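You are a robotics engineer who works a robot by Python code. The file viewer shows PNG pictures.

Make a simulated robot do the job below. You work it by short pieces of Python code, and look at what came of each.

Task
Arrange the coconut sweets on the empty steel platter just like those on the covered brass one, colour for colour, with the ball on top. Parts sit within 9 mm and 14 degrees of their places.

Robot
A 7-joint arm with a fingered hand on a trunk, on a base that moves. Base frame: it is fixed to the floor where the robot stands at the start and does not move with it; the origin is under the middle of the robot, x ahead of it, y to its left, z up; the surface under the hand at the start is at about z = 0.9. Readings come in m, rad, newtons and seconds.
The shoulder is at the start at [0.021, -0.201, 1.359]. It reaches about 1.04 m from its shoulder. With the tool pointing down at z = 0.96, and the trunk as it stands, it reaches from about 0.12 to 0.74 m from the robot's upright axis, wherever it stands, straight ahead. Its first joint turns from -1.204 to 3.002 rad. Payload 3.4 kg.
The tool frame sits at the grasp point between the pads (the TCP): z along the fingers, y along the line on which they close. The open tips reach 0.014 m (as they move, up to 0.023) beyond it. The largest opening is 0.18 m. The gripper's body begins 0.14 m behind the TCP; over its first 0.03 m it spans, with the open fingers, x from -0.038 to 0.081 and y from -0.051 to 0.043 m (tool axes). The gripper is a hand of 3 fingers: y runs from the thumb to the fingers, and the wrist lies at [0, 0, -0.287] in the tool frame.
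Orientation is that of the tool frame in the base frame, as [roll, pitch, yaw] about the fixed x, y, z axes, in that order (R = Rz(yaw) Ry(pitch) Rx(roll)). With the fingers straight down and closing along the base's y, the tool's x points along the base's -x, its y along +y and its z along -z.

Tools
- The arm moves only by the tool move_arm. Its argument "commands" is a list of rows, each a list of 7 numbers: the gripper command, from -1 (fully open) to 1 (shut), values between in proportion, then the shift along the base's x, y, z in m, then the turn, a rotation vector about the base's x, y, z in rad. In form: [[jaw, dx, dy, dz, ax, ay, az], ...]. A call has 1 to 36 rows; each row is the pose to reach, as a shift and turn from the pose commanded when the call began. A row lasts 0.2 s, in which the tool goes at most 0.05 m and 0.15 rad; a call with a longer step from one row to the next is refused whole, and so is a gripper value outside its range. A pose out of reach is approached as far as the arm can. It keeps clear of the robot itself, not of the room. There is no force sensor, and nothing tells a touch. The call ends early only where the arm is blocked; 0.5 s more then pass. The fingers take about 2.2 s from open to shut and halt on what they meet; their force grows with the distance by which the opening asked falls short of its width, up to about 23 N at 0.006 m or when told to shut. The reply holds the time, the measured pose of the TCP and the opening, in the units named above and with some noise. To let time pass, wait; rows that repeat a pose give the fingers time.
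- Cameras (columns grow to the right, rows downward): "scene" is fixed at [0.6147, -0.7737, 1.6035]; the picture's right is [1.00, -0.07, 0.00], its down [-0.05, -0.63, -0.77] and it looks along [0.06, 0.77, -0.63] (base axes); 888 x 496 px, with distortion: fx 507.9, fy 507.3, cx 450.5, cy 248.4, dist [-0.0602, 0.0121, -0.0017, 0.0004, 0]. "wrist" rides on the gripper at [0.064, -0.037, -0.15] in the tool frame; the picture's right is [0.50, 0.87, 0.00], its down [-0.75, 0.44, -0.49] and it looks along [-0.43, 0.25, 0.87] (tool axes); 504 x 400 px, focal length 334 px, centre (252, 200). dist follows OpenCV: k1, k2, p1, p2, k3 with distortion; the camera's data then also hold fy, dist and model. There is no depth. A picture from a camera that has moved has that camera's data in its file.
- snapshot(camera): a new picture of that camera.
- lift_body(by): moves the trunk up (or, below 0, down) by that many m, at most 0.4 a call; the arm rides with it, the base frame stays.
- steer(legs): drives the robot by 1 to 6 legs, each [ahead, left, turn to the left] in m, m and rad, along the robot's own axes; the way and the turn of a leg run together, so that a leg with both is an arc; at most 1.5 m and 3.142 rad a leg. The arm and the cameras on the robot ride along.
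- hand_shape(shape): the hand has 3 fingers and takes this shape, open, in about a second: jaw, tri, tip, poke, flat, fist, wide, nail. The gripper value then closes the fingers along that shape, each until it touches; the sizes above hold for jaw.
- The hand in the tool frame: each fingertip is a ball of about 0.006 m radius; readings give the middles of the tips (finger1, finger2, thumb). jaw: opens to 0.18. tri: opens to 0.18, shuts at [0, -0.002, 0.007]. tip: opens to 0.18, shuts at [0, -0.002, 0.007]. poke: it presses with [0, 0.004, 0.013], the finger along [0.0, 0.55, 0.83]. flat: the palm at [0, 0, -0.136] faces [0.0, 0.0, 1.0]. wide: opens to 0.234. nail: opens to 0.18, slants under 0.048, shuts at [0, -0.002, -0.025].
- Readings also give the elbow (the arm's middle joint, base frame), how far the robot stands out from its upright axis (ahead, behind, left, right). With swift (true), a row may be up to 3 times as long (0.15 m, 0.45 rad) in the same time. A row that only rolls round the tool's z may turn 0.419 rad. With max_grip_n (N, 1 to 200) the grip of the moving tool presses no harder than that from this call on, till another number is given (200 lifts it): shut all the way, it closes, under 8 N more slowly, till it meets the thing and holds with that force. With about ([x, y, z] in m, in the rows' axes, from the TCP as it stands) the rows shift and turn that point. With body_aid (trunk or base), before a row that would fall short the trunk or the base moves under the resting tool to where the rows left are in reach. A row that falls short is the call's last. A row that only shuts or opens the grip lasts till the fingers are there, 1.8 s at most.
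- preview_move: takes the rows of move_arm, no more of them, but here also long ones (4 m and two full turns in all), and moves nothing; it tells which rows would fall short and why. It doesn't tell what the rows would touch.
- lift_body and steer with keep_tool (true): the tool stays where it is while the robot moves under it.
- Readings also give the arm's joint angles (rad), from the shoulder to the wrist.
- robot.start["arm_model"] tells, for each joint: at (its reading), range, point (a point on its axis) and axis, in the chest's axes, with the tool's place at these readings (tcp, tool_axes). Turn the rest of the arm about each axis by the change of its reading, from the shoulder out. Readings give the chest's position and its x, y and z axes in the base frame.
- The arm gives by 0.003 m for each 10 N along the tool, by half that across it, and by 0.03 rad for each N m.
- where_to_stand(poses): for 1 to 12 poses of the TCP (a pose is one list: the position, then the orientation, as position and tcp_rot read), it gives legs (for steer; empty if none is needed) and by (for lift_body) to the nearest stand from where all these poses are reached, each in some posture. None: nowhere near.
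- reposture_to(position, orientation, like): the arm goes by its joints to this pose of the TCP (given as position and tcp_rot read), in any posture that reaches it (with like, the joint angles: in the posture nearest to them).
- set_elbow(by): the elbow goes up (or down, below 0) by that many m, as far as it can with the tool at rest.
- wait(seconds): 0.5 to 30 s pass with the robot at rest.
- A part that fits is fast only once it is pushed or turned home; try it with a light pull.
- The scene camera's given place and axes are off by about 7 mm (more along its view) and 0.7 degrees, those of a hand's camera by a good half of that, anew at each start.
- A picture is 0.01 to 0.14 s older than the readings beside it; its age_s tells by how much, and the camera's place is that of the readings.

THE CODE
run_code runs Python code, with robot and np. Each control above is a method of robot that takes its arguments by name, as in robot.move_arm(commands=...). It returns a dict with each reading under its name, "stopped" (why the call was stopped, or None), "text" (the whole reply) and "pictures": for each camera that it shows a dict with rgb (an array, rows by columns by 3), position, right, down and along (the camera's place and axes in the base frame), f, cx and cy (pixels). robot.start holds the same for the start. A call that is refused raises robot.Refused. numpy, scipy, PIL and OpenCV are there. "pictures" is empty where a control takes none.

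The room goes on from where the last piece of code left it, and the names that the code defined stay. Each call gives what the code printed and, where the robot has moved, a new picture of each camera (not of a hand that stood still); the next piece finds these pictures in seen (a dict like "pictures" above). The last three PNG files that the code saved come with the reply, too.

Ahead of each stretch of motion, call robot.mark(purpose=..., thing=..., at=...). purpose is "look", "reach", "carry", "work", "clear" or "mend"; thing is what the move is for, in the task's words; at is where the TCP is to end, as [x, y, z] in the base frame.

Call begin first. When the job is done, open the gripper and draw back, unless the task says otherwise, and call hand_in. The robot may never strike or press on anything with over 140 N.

Request:
begin()

```text
The code runs in /workdir/runs/start0.
time_s: 0.0
position: [0.436, -0.4512, 1.1136]
tcp_rot: [-3.14, 0.001, 3.14]
gripper_width: 0.1799
shape: jaw
fingertips: [[0.083, 0.0478, 0.0071], [-0.0828, 0.0483, 0.007], [0.0005, -0.0956, 0.0073]]
joint angles: [-0.372, 1.95, 0.187, 1.733, -1.253, 1.316, 1.801]
elbow: [0.1047, -0.5542, 1.4815]
trunk travel left (down, up): [-0.464, 0.078]
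robot x, y, heading: [0.002, -0.0033, 0.001]
stands out: [0.529, 0.287, 0.265, 0.64]
chest position: [0.0043, -0.0086, 1.3579]
chest axes: [[1.0, 0.0, -0.0051], [0.0, 1.0, 0.006], [0.0051, -0.006, 1.0]]
at 0 s; pictures: scene, wrist
```

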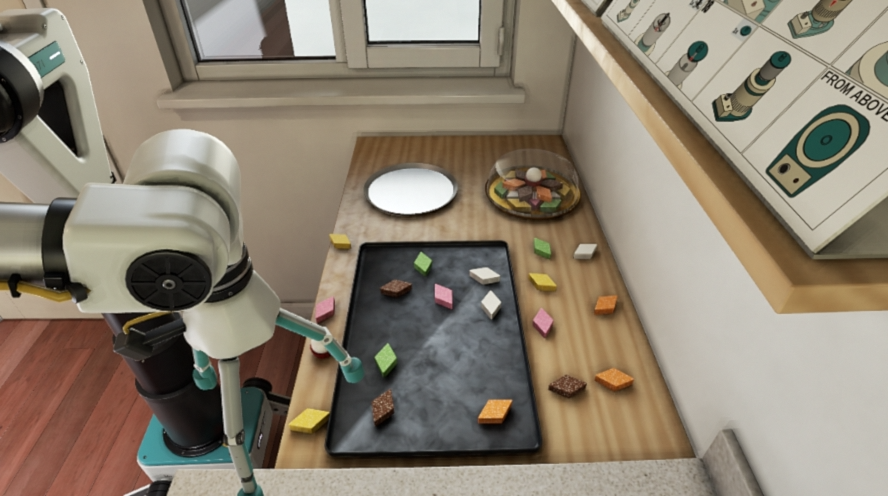

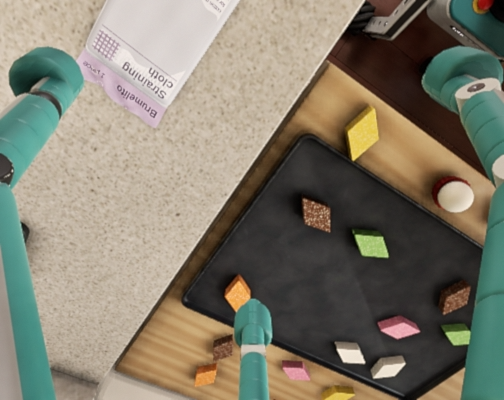

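```python
from PIL import Image
import cv2, json
print(robot.start.keys())
for k,v in robot.start.items():
    if k not in('pictures',): print(k, v)
for c,p in robot.start['pictures'].items():
    print(c,{k:v for k,v in p.items() if k!='rgb'})
im=robot.start['pictures']['scene']['rgb']
Image.fromarray(im).crop((470,135,600,235)).resize((1300,1000),Image.BICUBIC).save('a.png')
Image.fromarray(im).crop((270,130,700,480)).resize((1290,1050),Image.BICUBIC).save('b.png')
```

```text
dict_keys(['stopped', 'text', 'time_s', 'position', 'tcp_rot', 'gripper_width', 'shape', 'fingertips', 'joint angles', 'elbow', 'trunk travel left (down, up)', 'robot x, y, heading', 'stands out', 'chest position', 'chest axes', 'pictures', 'arm_model'])
stopped None
text time_s: 0.0
position: [0.436, -0.4512, 1.1136]
tcp_rot: [-3.14, 0.001, 3.14]
gripper_width: 0.1799
shape: jaw
fingertips: [[0.083, 0.0478, 0.0071], [-0.0828, 0.0483, 0.007], [0.0005, -0.0956, 0.0073]]
joint angles: [-0.372, 1.95, 0.187, 1.733, -1.253, 1.316, 1.801]
elbow: [0.1047, -0.5542, 1.4815]
trunk travel left (down, up): [-0.464, 0.078]
robot x, y, heading: [0.002, -0.0033, 0.001]
stands out: [0.529, 0.287, 0.265, 0.64]
chest position: [0.0043, -0.0086, 1.3579]
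chest axes: [[1.0, 0.0, -0.0051], [0.0, 1.0, 0.006], [0.0051, -0.006, 1.0]]
time_s 0.0
position [0.436, -0.4512, 1.1136]
tcp_rot [-3.14, 0.001, 3.14]
gripper_width 0.1799
shape jaw
fingertips [[0.083, 0.0478, 0.0071], [-0.0828, 0.0483, 0.007], [0.0005, -0.0956, 0.0073]]
joint angles [-0.372, 1.95, 0.187, 1.733, -1.253, 1.316, 1.801]
elbow [0.1047, -0.5542, 1.4815]
trunk travel left (down, up) [-0.464, 0.078]
robot x, y, heading [0.002, -0.0033, 0.001]
stands out [0.529, 0.287, 0.265, 0.64]
chest position [0.0043, -0.0086, 1.3579]
chest axes [[1.0, 0.0, -0.0051], [0.0, 1.0, 0.006], [0.0051, -0.006, 1.0]]
arm_model {'at': [-0.37245, 1.94936, 0.18762, 1.73346, -1.2535, 1.3158, 1.80101], 'range': [[-1.15192, 2.96706], [-0.40143, 2.56563], [-2.56563, 2.56563], [0.03491, 2.51327], [-2.86234, 2.86234], [-2.00713, 2.00713], [-3.00197, 3.00197]], 'point': [[0.0175, -0.1178, 0.0013], [0.0175, -0.1928, 0.0018], [0.0329, -0.2998, 0.0422], [0.1004, -0.5473, 0.1302], [0.217, -0.5517, 0.112], [0.43, -0.4347, 0.0511], [0.4303, -0.4353, -0.0039]], 'axis': [[0.0, -1.0, 0.006], [-0.9321, 0.0022, 0.3622], [0.1338, -0.9271, 0.3501], [0.1568, 0.3686, 0.9163], [0.9439, 0.2169, -0.2488], [-0.227, 0.9738, -0.0124], [0.0062, -0.0113, -0.9999]], 'slides': [False, False, False, False, False, False, False], 'tcp': [0.4318, -0.4379, -0.2361], 'tool_axes': [[-1.0, 0.0011, -0.0062], [0.0012, 0.9999, -0.0113], [0.0062, -0.0113, -0.9999]]}
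scene {'position': array([ 0.6147, -0.7737,  1.6035]), 'right': array([ 0.9974, -0.0714,  0.    ]), 'down': array([-0.0453, -0.6319, -0.7737]), 'along': array([ 0.0553,  0.7717, -0.6336]), 'f': 507.9, 'cx': 450.5, 'cy': 248.4, 'fy': 507.3, 'dist': array([-0.0602,  0.0121, -0.0017,  0.0004,  0.    ]), 'model': 'radial', 'age_s': 0.104}
wrist {'position': array([ 0.3727, -0.4885,  1.2633]), 'right': array([-0.4999,  0.8661,  0.0016]), 'down': array([0.7546, 0.4346, 0.4915]), 'along': array([ 0.425 ,  0.2468, -0.8709]), 'f': 334.4, 'cx': 252.0, 'cy': 200.0, 'age_s': 0.053}
at 0 s; pictures: a.png, b.png
```

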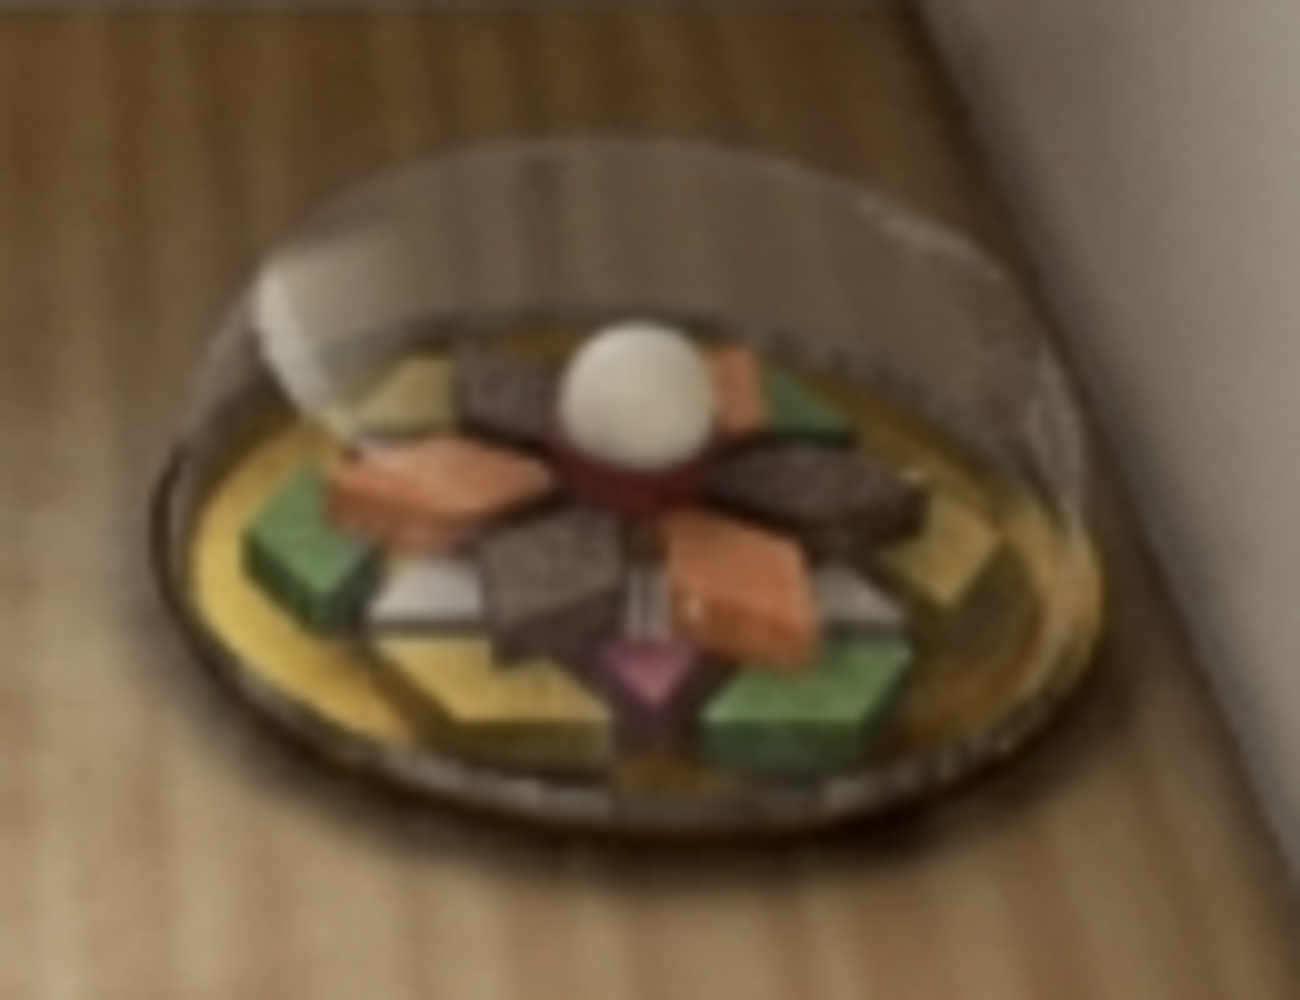

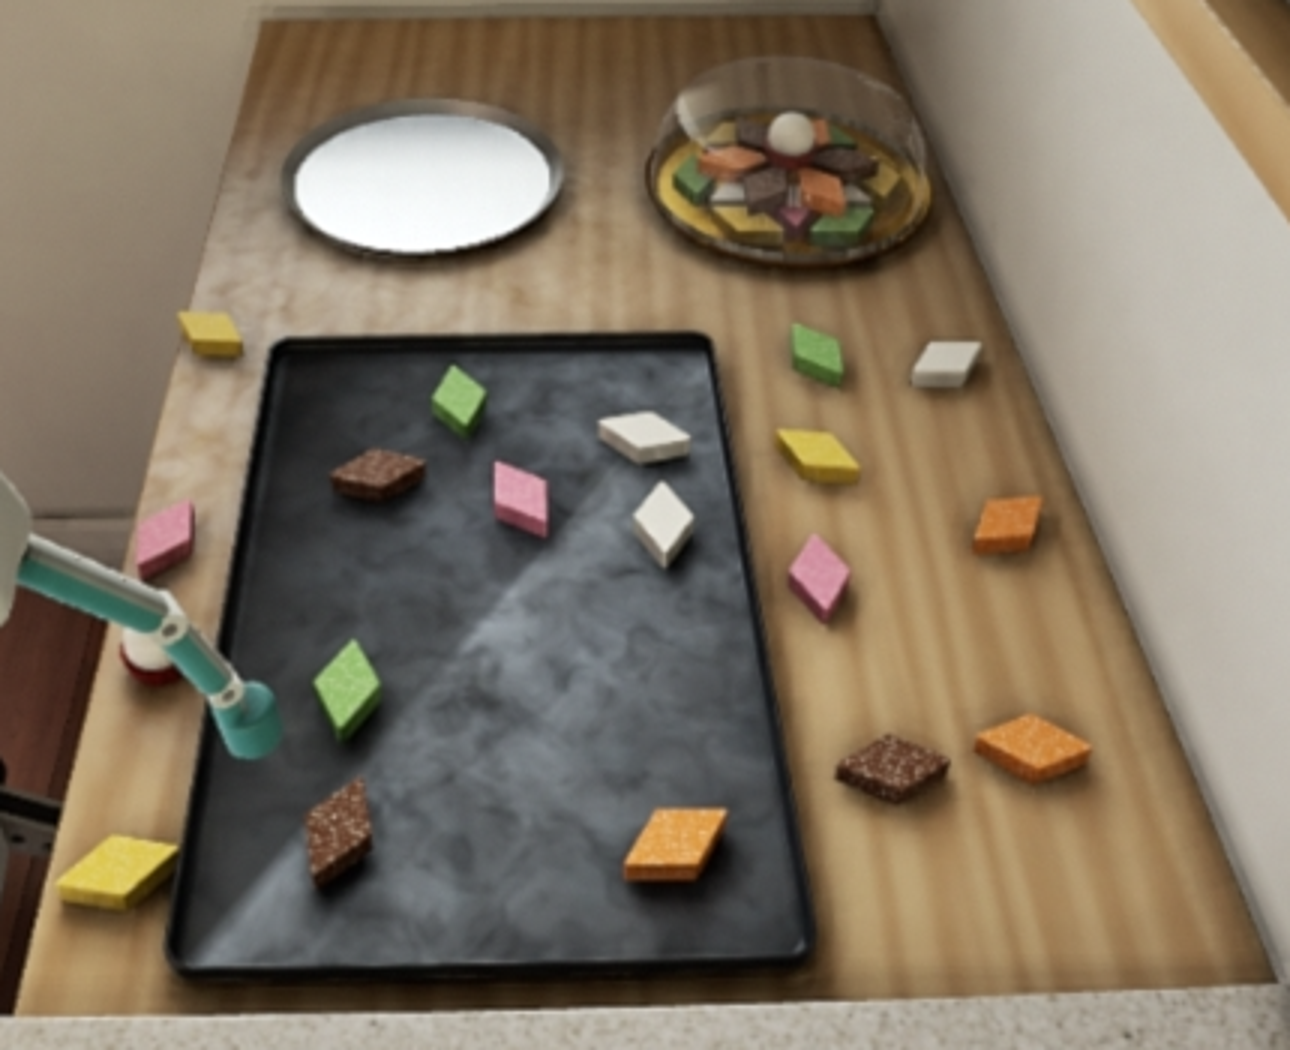

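```python
from scipy.spatial.transform import Rotation as Rot
from scipy.optimize import least_squares
def camR(p): return np.array([p['right'],p['down'],p['along']]).T
def ray(p,uv):
    uv=np.array(uv,float).reshape(-1,2)
    K=np.array([[p['f'],0,p['cx']],[0,p.get('fy',p['f']),p['cy']],[0,0,1]])
    d=p.get('dist',None)
    n=cv2.undistortPoints(uv.reshape(-1,1,2),K,np.array(d) if d is not None else None).reshape(-1,2)
    v=np.c_[n,np.ones(len(n))]@camR(p).T
    return v/np.linalg.norm(v,axis=1,keepdims=True)
def proj(p,X):
    X=np.array(X,float).reshape(-1,3)
    c=(X-p['position'])@camR(p)
    x=c[:,0]/c[:,2];y=c[:,1]/c[:,2]
    d=p.get('dist',None)
    if d is not None:
        r2=x*x+y*y;k=1+d[0]*r2+d[1]*r2**2+d[4]*r2**3
        x,y=x*k+2*d[2]*x*y+d[3]*(r2+2*x*x), y*k+d[2]*(r2+2*y*y)+2*d[3]*x*y
    return np.c_[x*p['f']+p['cx'],y*p.get('fy',p['f'])+p['cy']]
def onz(p,uv,z):
    v=ray(p,uv); t=(z-p['position'][2])/v[:,2]
    return p['position']+v*t[:,None]
def tri(obs):
    A=np.zeros((3,3));b=np.zeros(3)
    for p,uv in obs:
        v=ray(p,uv)[0];M=np.eye(3)-np.outer(v,v);A+=M;b+=M@p['position']
    X=np.linalg.solve(A,b)
    return X,[np.round(proj(p,X)[0]-uv,1) for p,uv in obs]
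def avg(cam,n=6):
    ps=[robot.snapshot(camera=cam)['pictures'][cam] for i in range(n)]
    p=dict(ps[-1]); p['rgb']=np.mean([q['rgb'].astype(float) for q in ps],0).round().astype(np.uint8)
    for k in('position','right','down','along'): p[k]=np.mean([q[k] for q in ps],0)
    return p
S0=avg('scene',8);W0=avg('wrist',4)
pairs={'y':((309,419),(362,131)),'br':((383,406),(316,213)),'g':((386,358),(371,243)),'o':((495,409),(238,292)),'br2':((396,286),(455,296)),'p':((443,294),(399,326)),'w':((491,303),(349,351)),'w2':((484,274),(389,366)),'br3':((567,384),(223,347)),'o2':((614,377),(206,374))}
for k,(a,b) in pairs.items():
    X,e=tri([(S0,np.array(a)),(W0,np.array(b))]);print(k,X.round(4),e)
Image.fromarray(S0['rgb']).crop((470,135,600,235)).resize((1300,1000),Image.LANCZOS).save('a.png')
Image.fromarray(W0['rgb']).resize((1260,1000),Image.BICUBIC).save('b.png')
print(robot.snapshot(camera='scene')['time_s'])
```

```text
y [ 0.4165 -0.3068  0.8711] [array([-0.9,  2. ]), array([1.3, 2.3])]
br [ 0.5373 -0.2905  0.8745] [array([-0.2,  1.1]), array([0.8, 1. ])]
g [ 0.5401 -0.1898  0.8725] [array([-0. ,  1.4]), array([1.2, 1.2])]
o [ 0.7205 -0.3106  0.8743] [array([-0.2,  2. ]), array([1.2, 1.6])]
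br2 [0.5566 0.0025 0.8677] [array([0.3, 1.2]), array([1.6, 1. ])]
p [ 0.6529 -0.0332  0.8725] [array([0.3, 1.3]), array([1.3, 1.1])]
w [ 0.7469 -0.0676  0.874 ] [array([0.2, 1.4]), array([1.2, 1.2])]
w2 [0.7438 0.0226 0.8732] [array([0.2, 0.6]), array([0.6, 0.5])]
br3 [ 0.8512 -0.2697  0.8733] [array([-0. ,  1.5]), array([0.8, 1.1])]
o2 [ 0.9371 -0.2616  0.873 ] [array([0. , 1.3]), array([0.7, 1. ])]
Traceback (most recent call last):
  File "code2", line 41, in <module>
    print(robot.snapshot(camera='scene')['time_s'])
          ~~~~~~~~~~~~~~~~~~~~~~~~~~~~~~^^^^^^^^^^
KeyError: 'time_s'
at 0 s; pictures: a.png, b.png
```

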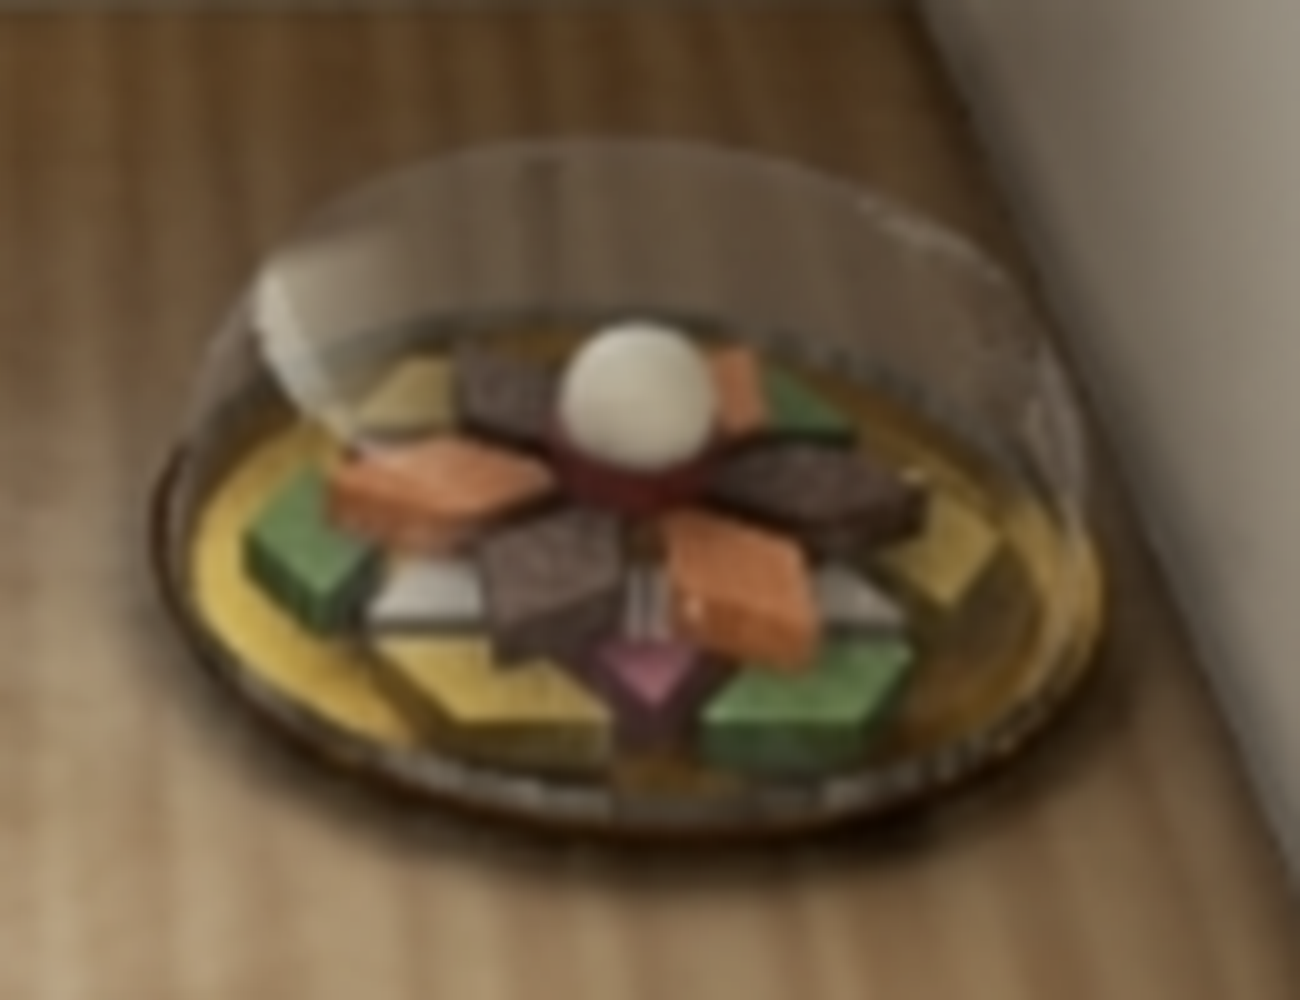

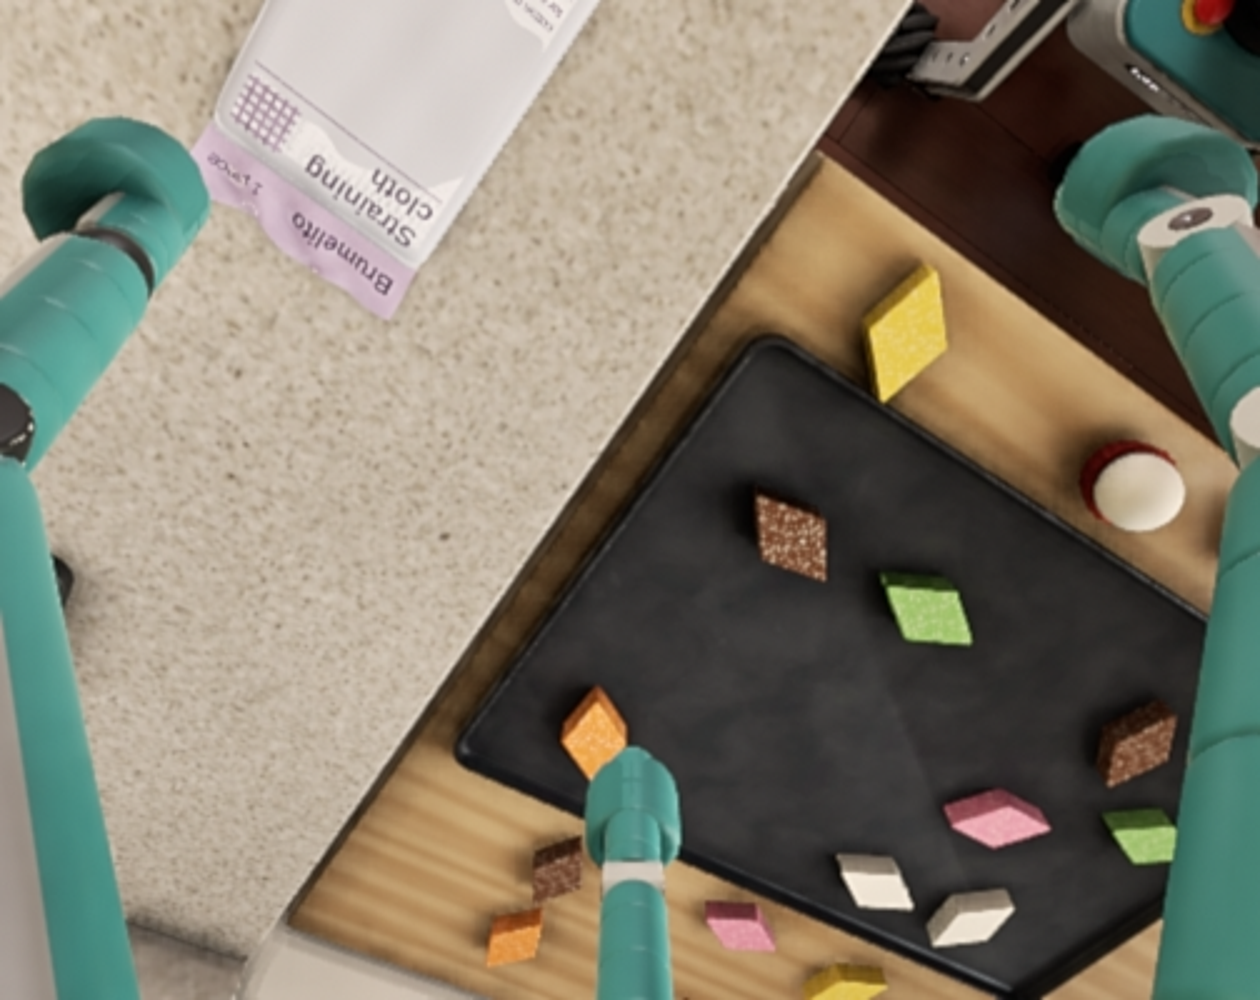

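```python
from PIL import ImageDraw
def ortho(p,xr,yr,z,res,grid=0.05,name=None):
    # image: right = +x, up = +y
    xs=np.arange(xr[0],xr[1],res);ys=np.arange(yr[1],yr[0],-res)
    XX,YY=np.meshgrid(xs,ys);P=np.c_[XX.ravel(),YY.ravel(),np.full(XX.size,z)]
    uv=proj(p,P).astype(np.float32)
    behind=((P-p['position'])@p['along'])<0.01
    uv[behind]=-100
    o=cv2.remap(p['rgb'],uv[:,0].reshape(XX.shape),uv[:,1].reshape(XX.shape),cv2.INTER_CUBIC)
    im=Image.fromarray(o)
    if grid:
        d=ImageDraw.Draw(im,'RGBA')
        for x in np.arange(np.ceil(xr[0]/grid)*grid,xr[1],grid):
            u=(x-xr[0])/res;d.line([(u,0),(u,im.size[1])],fill=(0,255,255,70));d.text((u+2,2),'%.3f'%x,fill=(255,255,0,255))
        for y in np.arange(np.ceil(yr[0]/grid)*grid,yr[1],grid):
            v=(yr[1]-y)/res;d.line([(0,v),(im.size[0],v)],fill=(0,255,255,70));d.text((2,v+2),'%.3f'%y,fill=(255,255,0,255))
    if name: im.save(name)
    return im
ortho(S0,(0.3,1.15),(-0.45,0.75),0.872,0.001,name='a.png')
ortho(S0,(0.75,1.1),(0.2,0.55),0.876,0.00035,name='b.png')
ortho(S0,(0.75,1.1),(0.2,0.55),0.890,0.00035,name='c.png')
```

```text
at 0 s; pictures: a.png, b.png, c.png
```

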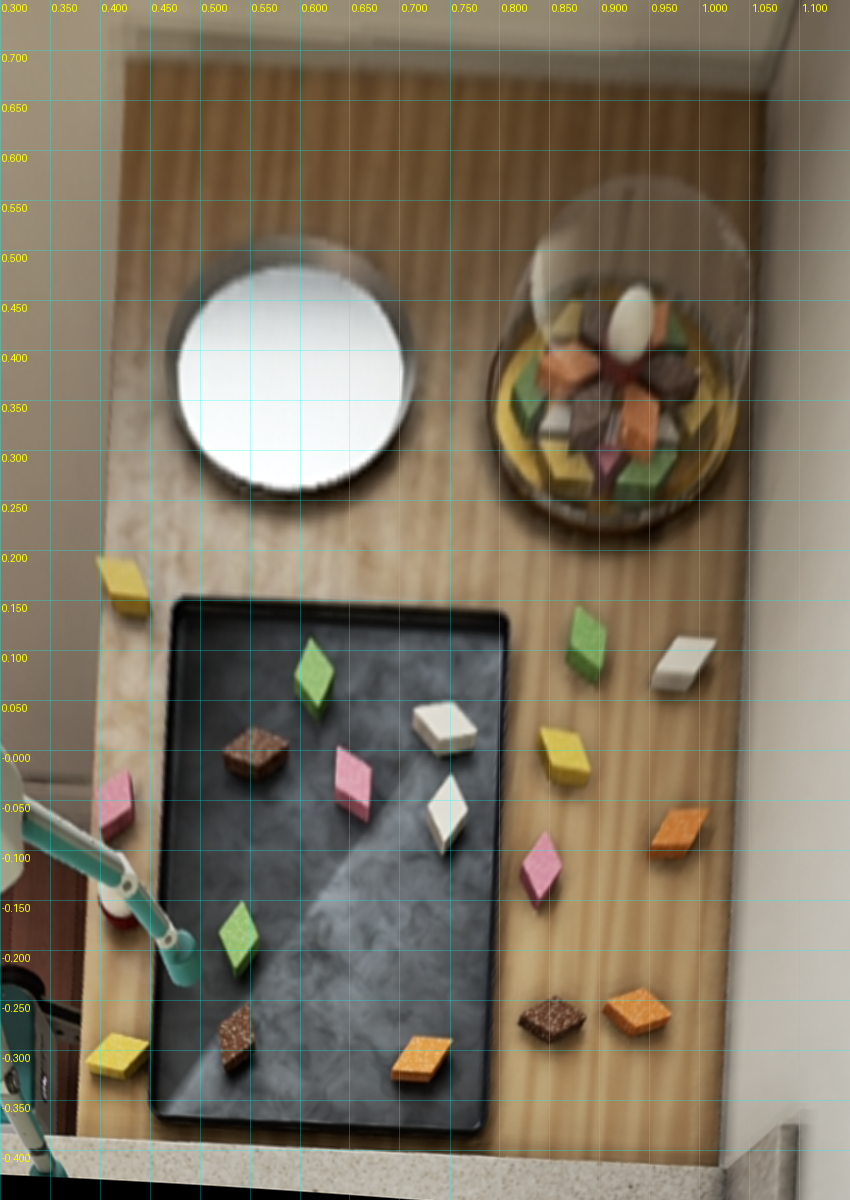

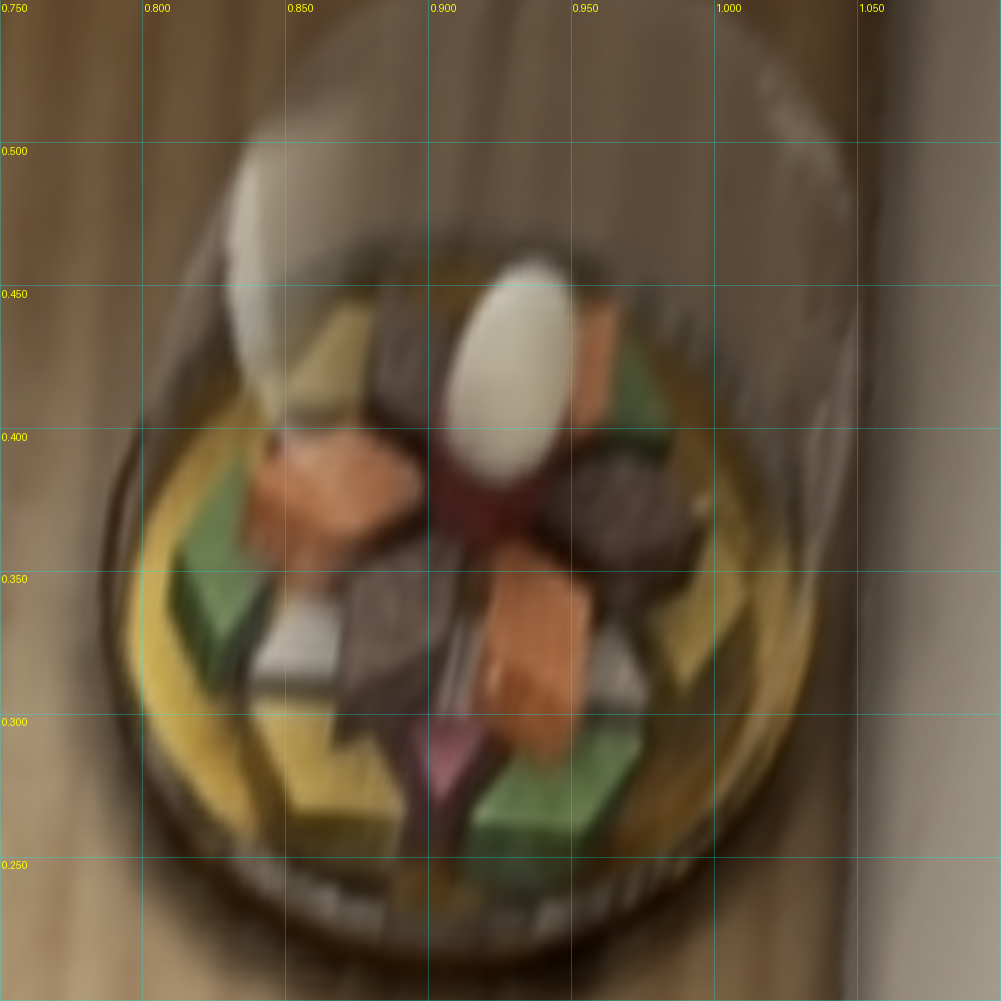

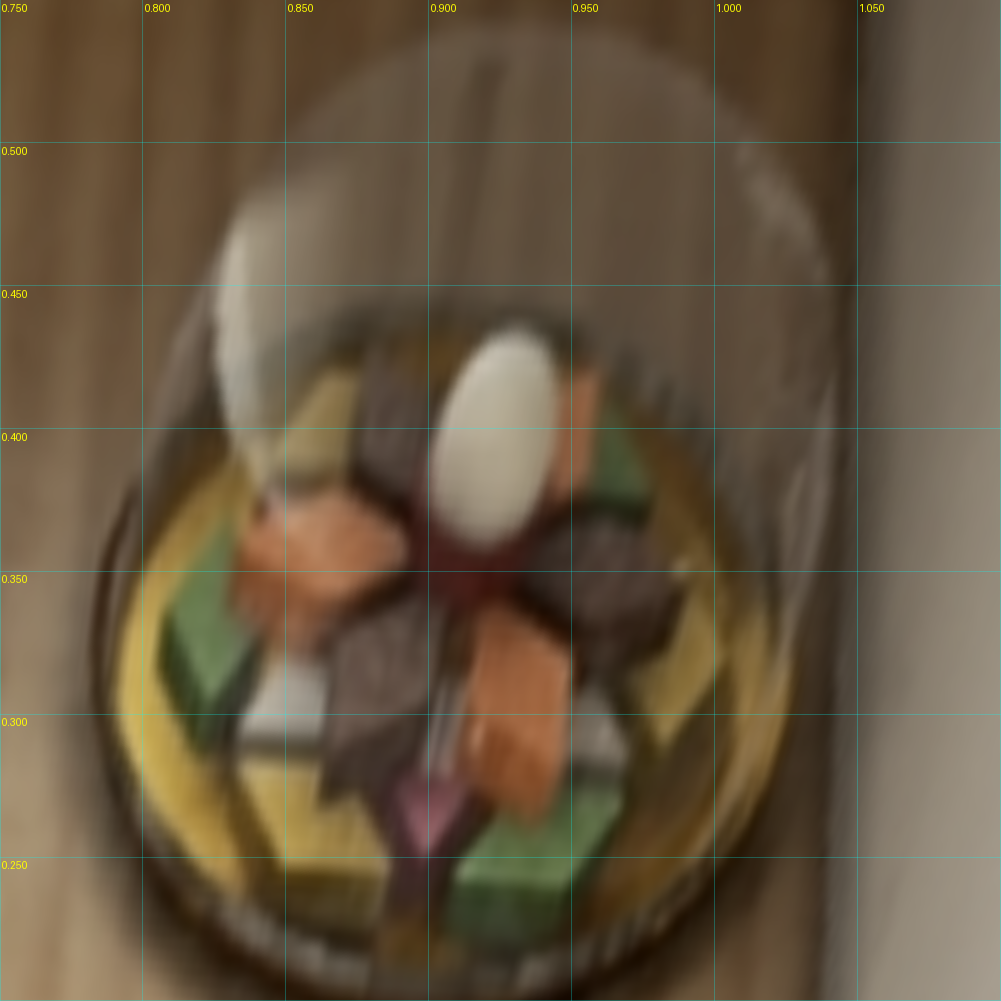

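```python
Image.fromarray(S0['rgb']).crop((0,200,400,496)).resize((1400,1036),Image.LANCZOS).save('a.png')
def down(yaw=0,tilt=0,tdir=0):
    # yaw about z from the start pose; fingers tilted by tilt toward horizontal direction tdir
    R0=np.diag([-1.,1,-1])
    ax=np.array([np.sin(tdir),-np.cos(tdir),0])
    return Rot.from_rotvec(ax*tilt).as_matrix()@Rot.from_euler('z',yaw).as_matrix()@R0
def pose(p,R): return list(map(float,p))+list(map(float,Rot.from_matrix(R).as_euler('xyz')))
print(down(0,0.3,0)[:,2])
for name,ps in {'plat':[(0.59,0.385,0.87),(0.59,0.47,0.87),(0.68,0.385,0.87)],'far':[(0.985,0.09,0.87),(0.98,-0.08,0.87),(0.937,-0.26,0.87)],
   'near':[(0.415,-0.305,0.87),(0.42,0.17,0.87),(0.59,0.47,0.87),(0.68,0.385,0.87),(0.72,-0.31,0.87)],
   'all':[(0.415,-0.305,0.87),(0.42,0.17,0.87),(0.59,0.47,0.87),(0.68,0.385,0.87),(0.985,0.09,0.87),(0.98,-0.08,0.87),(0.937,-0.26,0.87)]}.items():
    r=robot.where_to_stand(poses=[pose(p,down(0)) for p in ps]);print(name,r['text'])
print(robot.start['arm_model'].keys())
```

```text
[ 0.29552021  0.         -0.95533649]
plat legs: [[0.15, 0.225, 0.0]]
by: -0.2
far legs: [[0.15, -0.075, 0.0], [0.0, 0.0, 1.571]]
by: -0.2
near legs: [[0.15, 0.225, 0.0]]
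by: -0.3
all legs: [[0.15, -0.075, 0.0], [0.0, 0.0, 1.571]]
by: -0.1
dict_keys(['at', 'range', 'point', 'axis', 'slides', 'tcp', 'tool_axes'])
at 0 s; pictures: scene, wrist, a.png
```

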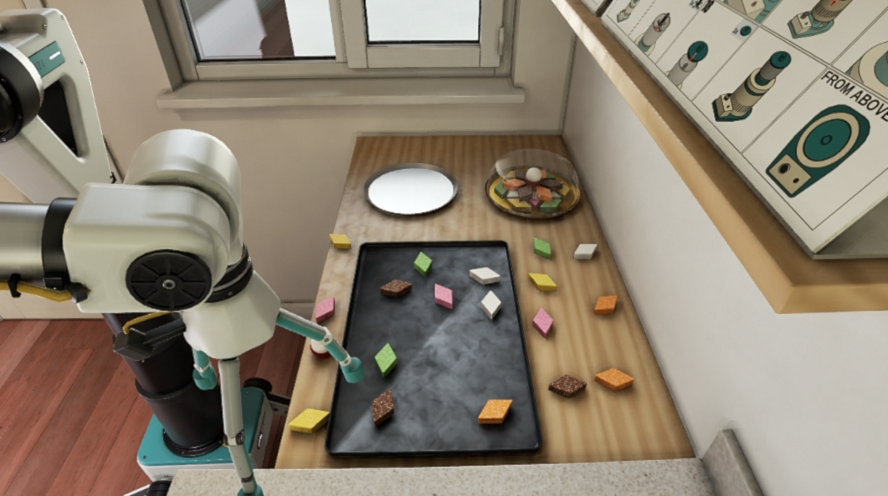

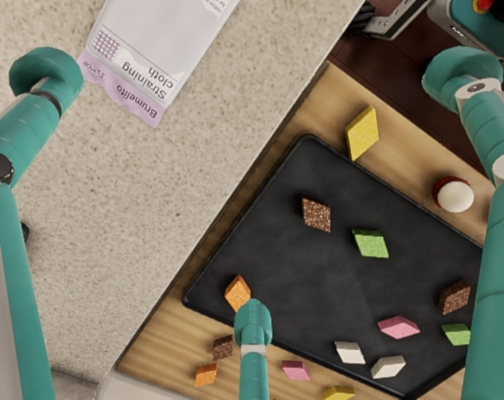

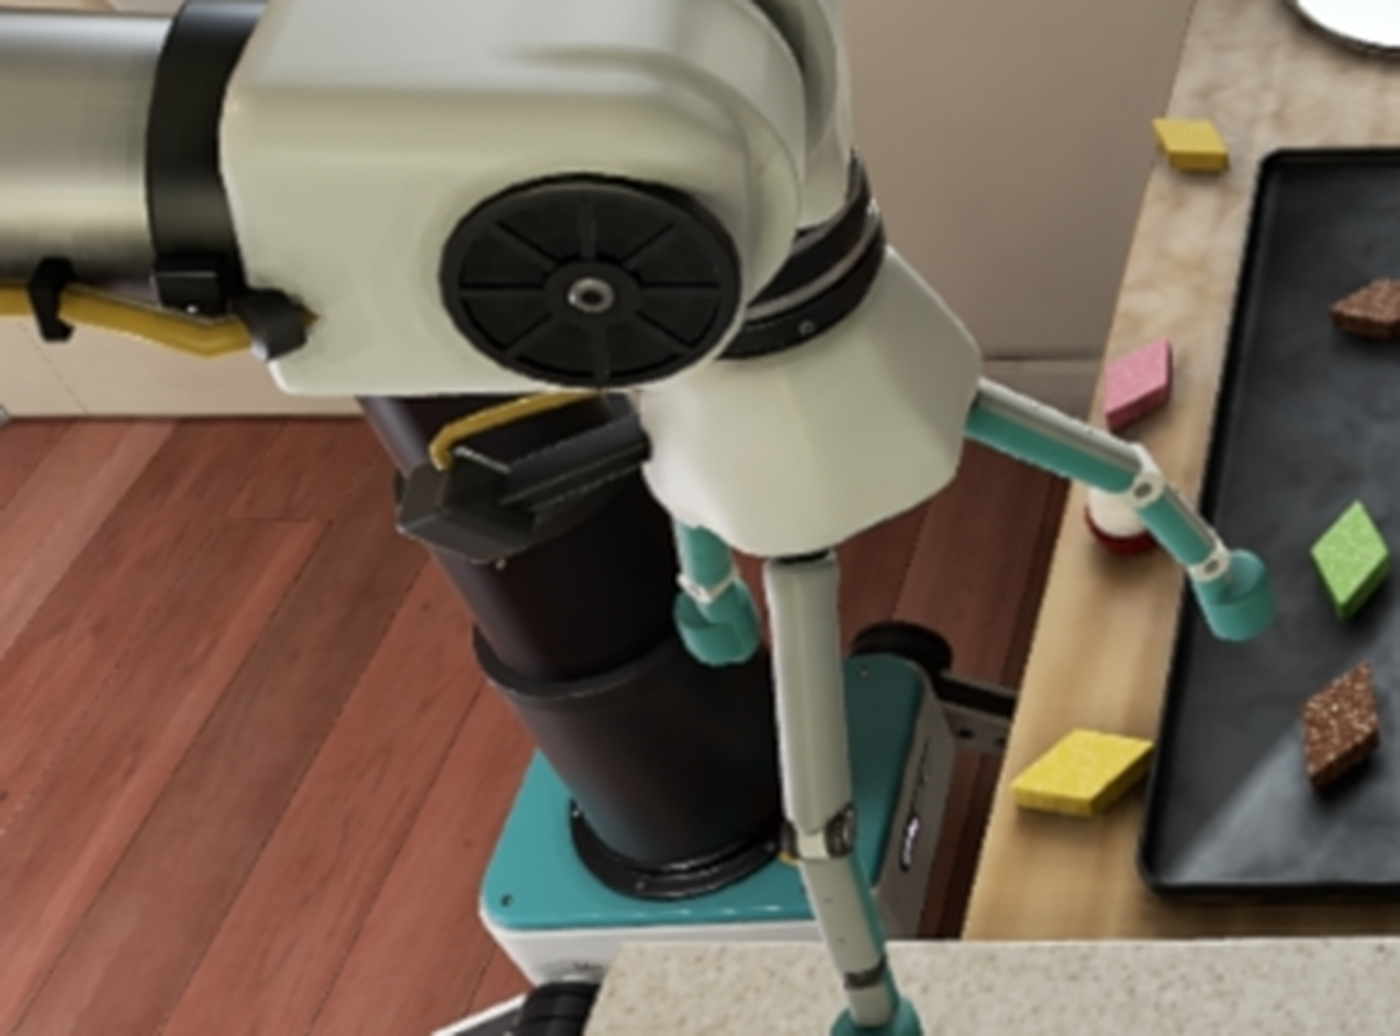

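```python
print(onz(S0,[(258,381),(158,488),(288,405)],0.10).round(3))
print(onz(S0,[(140,462),(265,388),(152,417),(240,462)],0.3).round(3))
print('wall base',onz(S0,[(0,320),(105,320),(300,315)],0.0).round(3))
print('table',onz(S0,[(357,136),(560,135),(276,467),(695,457)],0.857).round(3))
print('counter',onz(S0,[(175,470),(695,459),(168,495)],0.9).round(3))
AM=robot.start['arm_model']
q0=np.array(AM['at']);AP=np.array(AM['point']);AX=np.array(AM['axis']);AX/=np.linalg.norm(AX,axis=1,keepdims=True);RNG=np.array(AM['range'])
T0p=np.array(AM['tcp']);T0R=np.array(AM['tool_axes']).T
def fk(q,full=False):
    R=np.eye(3);t=np.zeros(3);pts=[];axs=[]
    for i in range(7):
        pts.append(R@AP[i]+t);axs.append(R@AX[i])
        Ri=Rot.from_rotvec(AX[i]*(q[i]-q0[i])).as_matrix()
        t=t+R@(AP[i]-Ri@AP[i]);R=R@Ri
    if full: return R@T0p+t,R@T0R,np.array(pts),np.array(axs)
    return R@T0p+t,R@T0R
print(np.linalg.norm(AP[3]-AP[1]),np.linalg.norm(AP[5]-AP[3]),np.linalg.norm(T0p-AP[5]))
for d in(0.13,0.15,0.18,0.2,0.25):
    x=1.025-d
    v=ray(S0,[(775,285),(781,311),(555,0)]);t=(x-S0['position'][0])/v[:,0]
    print(d,(S0['position']+v*t[:,None]).round(3).tolist())
Image.fromarray(S0['rgb']).crop((500,0,888,496)).resize((970,1240),Image.LANCZOS).save('a.png')
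```

```text
[[ 0.005  0.358  0.1  ]
 [-0.219 -0.024  0.1  ]
 [ 0.13   0.251  0.1  ]]
[[-0.184 -0.048  0.3  ]
 [ 0.113  0.18   0.3  ]
 [-0.202  0.094  0.3  ]
 [ 0.093 -0.06   0.3  ]]
wall base [[-1.265  0.818  0.   ]
 [-0.781  0.792  0.   ]
 [ 0.074  0.772 -0.   ]]
table [[ 0.422  0.723  0.857]
 [ 1.072  0.684  0.857]
 [ 0.374 -0.376  0.857]
 [ 1.025 -0.409  0.857]]
counter [[ 0.24  -0.397  0.9  ]
 [ 1.    -0.433  0.9  ]
 [ 0.242 -0.434  0.9  ]]
0.38604302868980817 0.3571718493946577 0.28722346700783347
0.13 [[0.895, -0.504, 1.328], [0.895, -0.521, 1.317], [0.895, 0.276, 1.359]]
0.15 [[0.875, -0.523, 1.348], [0.875, -0.539, 1.337], [0.875, 0.201, 1.376]]
0.18 [[0.845, -0.552, 1.377], [0.845, -0.566, 1.368], [0.845, 0.089, 1.403]]
0.2 [[0.825, -0.571, 1.397], [0.825, -0.584, 1.388], [0.825, 0.014, 1.42]]
0.25 [[0.775, -0.619, 1.446], [0.775, -0.629, 1.439], [0.775, -0.174, 1.464]]
at 0 s; pictures: a.png
```

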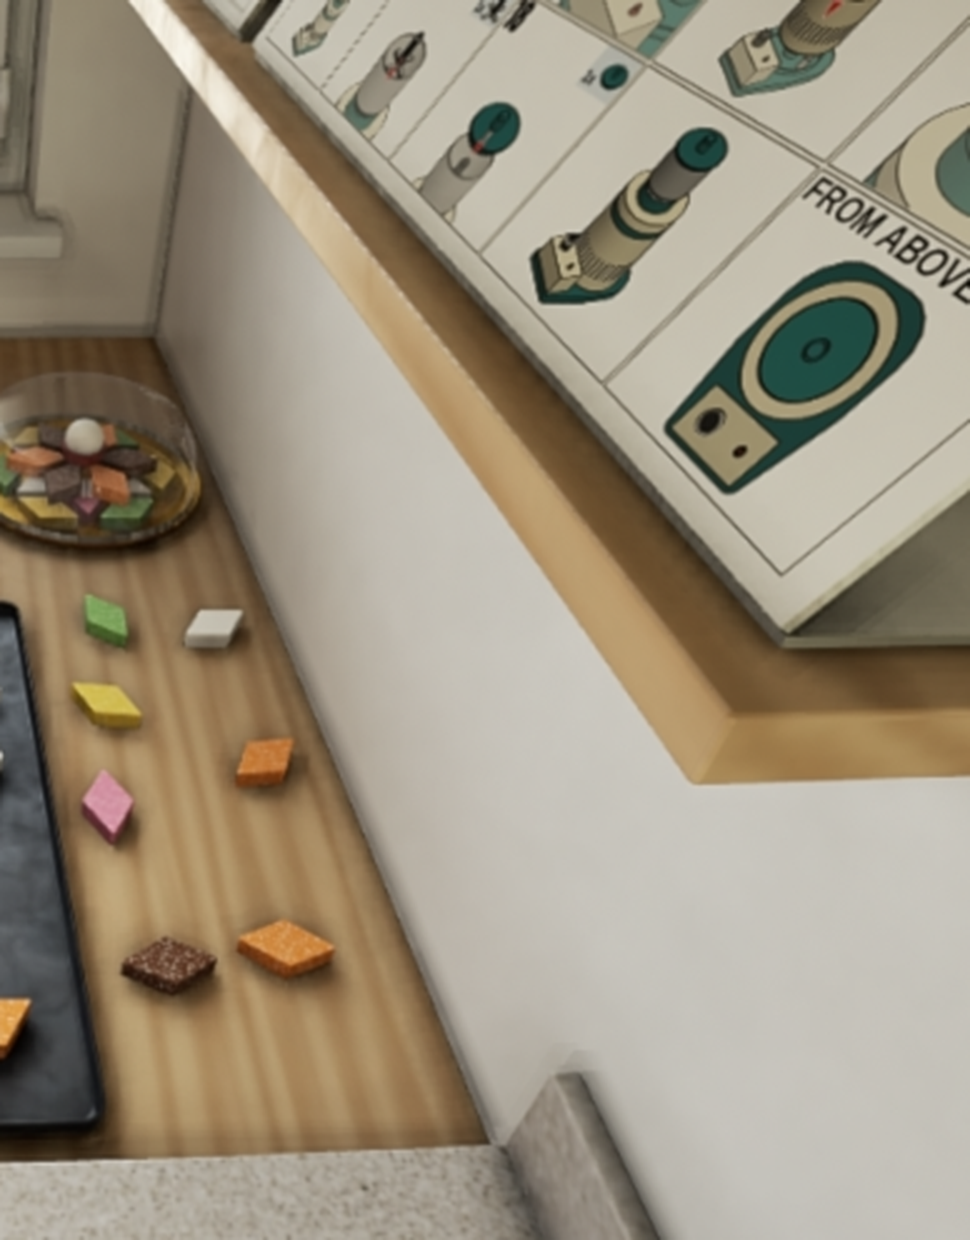

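```python
def Rof(r): return Rot.from_euler('xyz',r['tcp_rot']).as_matrix()
def tipsW(r): return np.array(r['position'])+np.array(r['fingertips'])@Rof(r).T
def over(p,pts,box,s,name,rad=None,cols=None):
    im=Image.fromarray(p['rgb']).crop(box).resize((int((box[2]-box[0])*s),int((box[3]-box[1])*s)),Image.BICUBIC)
    d=ImageDraw.Draw(im)
    pts=np.array(pts).reshape(-1,3)
    for i,(X,uv) in enumerate(zip(pts,proj(p,pts))):
        u=(uv[0]+.5-box[0])*s;v=(uv[1]+.5-box[1])*s
        r=2 if rad is None else rad*p['f']/((X-p['position'])@p['along'])*s
        d.ellipse([u-r,v-r,u+r,v+r],outline=(255,0,0))
    if name: im.save(name)
    return im
T=tipsW(robot.start)
over(W0,T,(0,0,504,400),2.5,'a.png',0.006)
over(S0,T,(170,290,390,496),5,'b.png',0.006)
print(onz(W0,[(356,15),(390,35),(430,12),(480,5)],0.15).round(3))
```

```text
[[ 0.229 -0.22   0.15 ]
 [ 0.219 -0.099  0.15 ]
 [ 0.115 -0.038  0.15 ]
 [ 0.03   0.074  0.15 ]]
at 0 s; pictures: a.png, b.png
```

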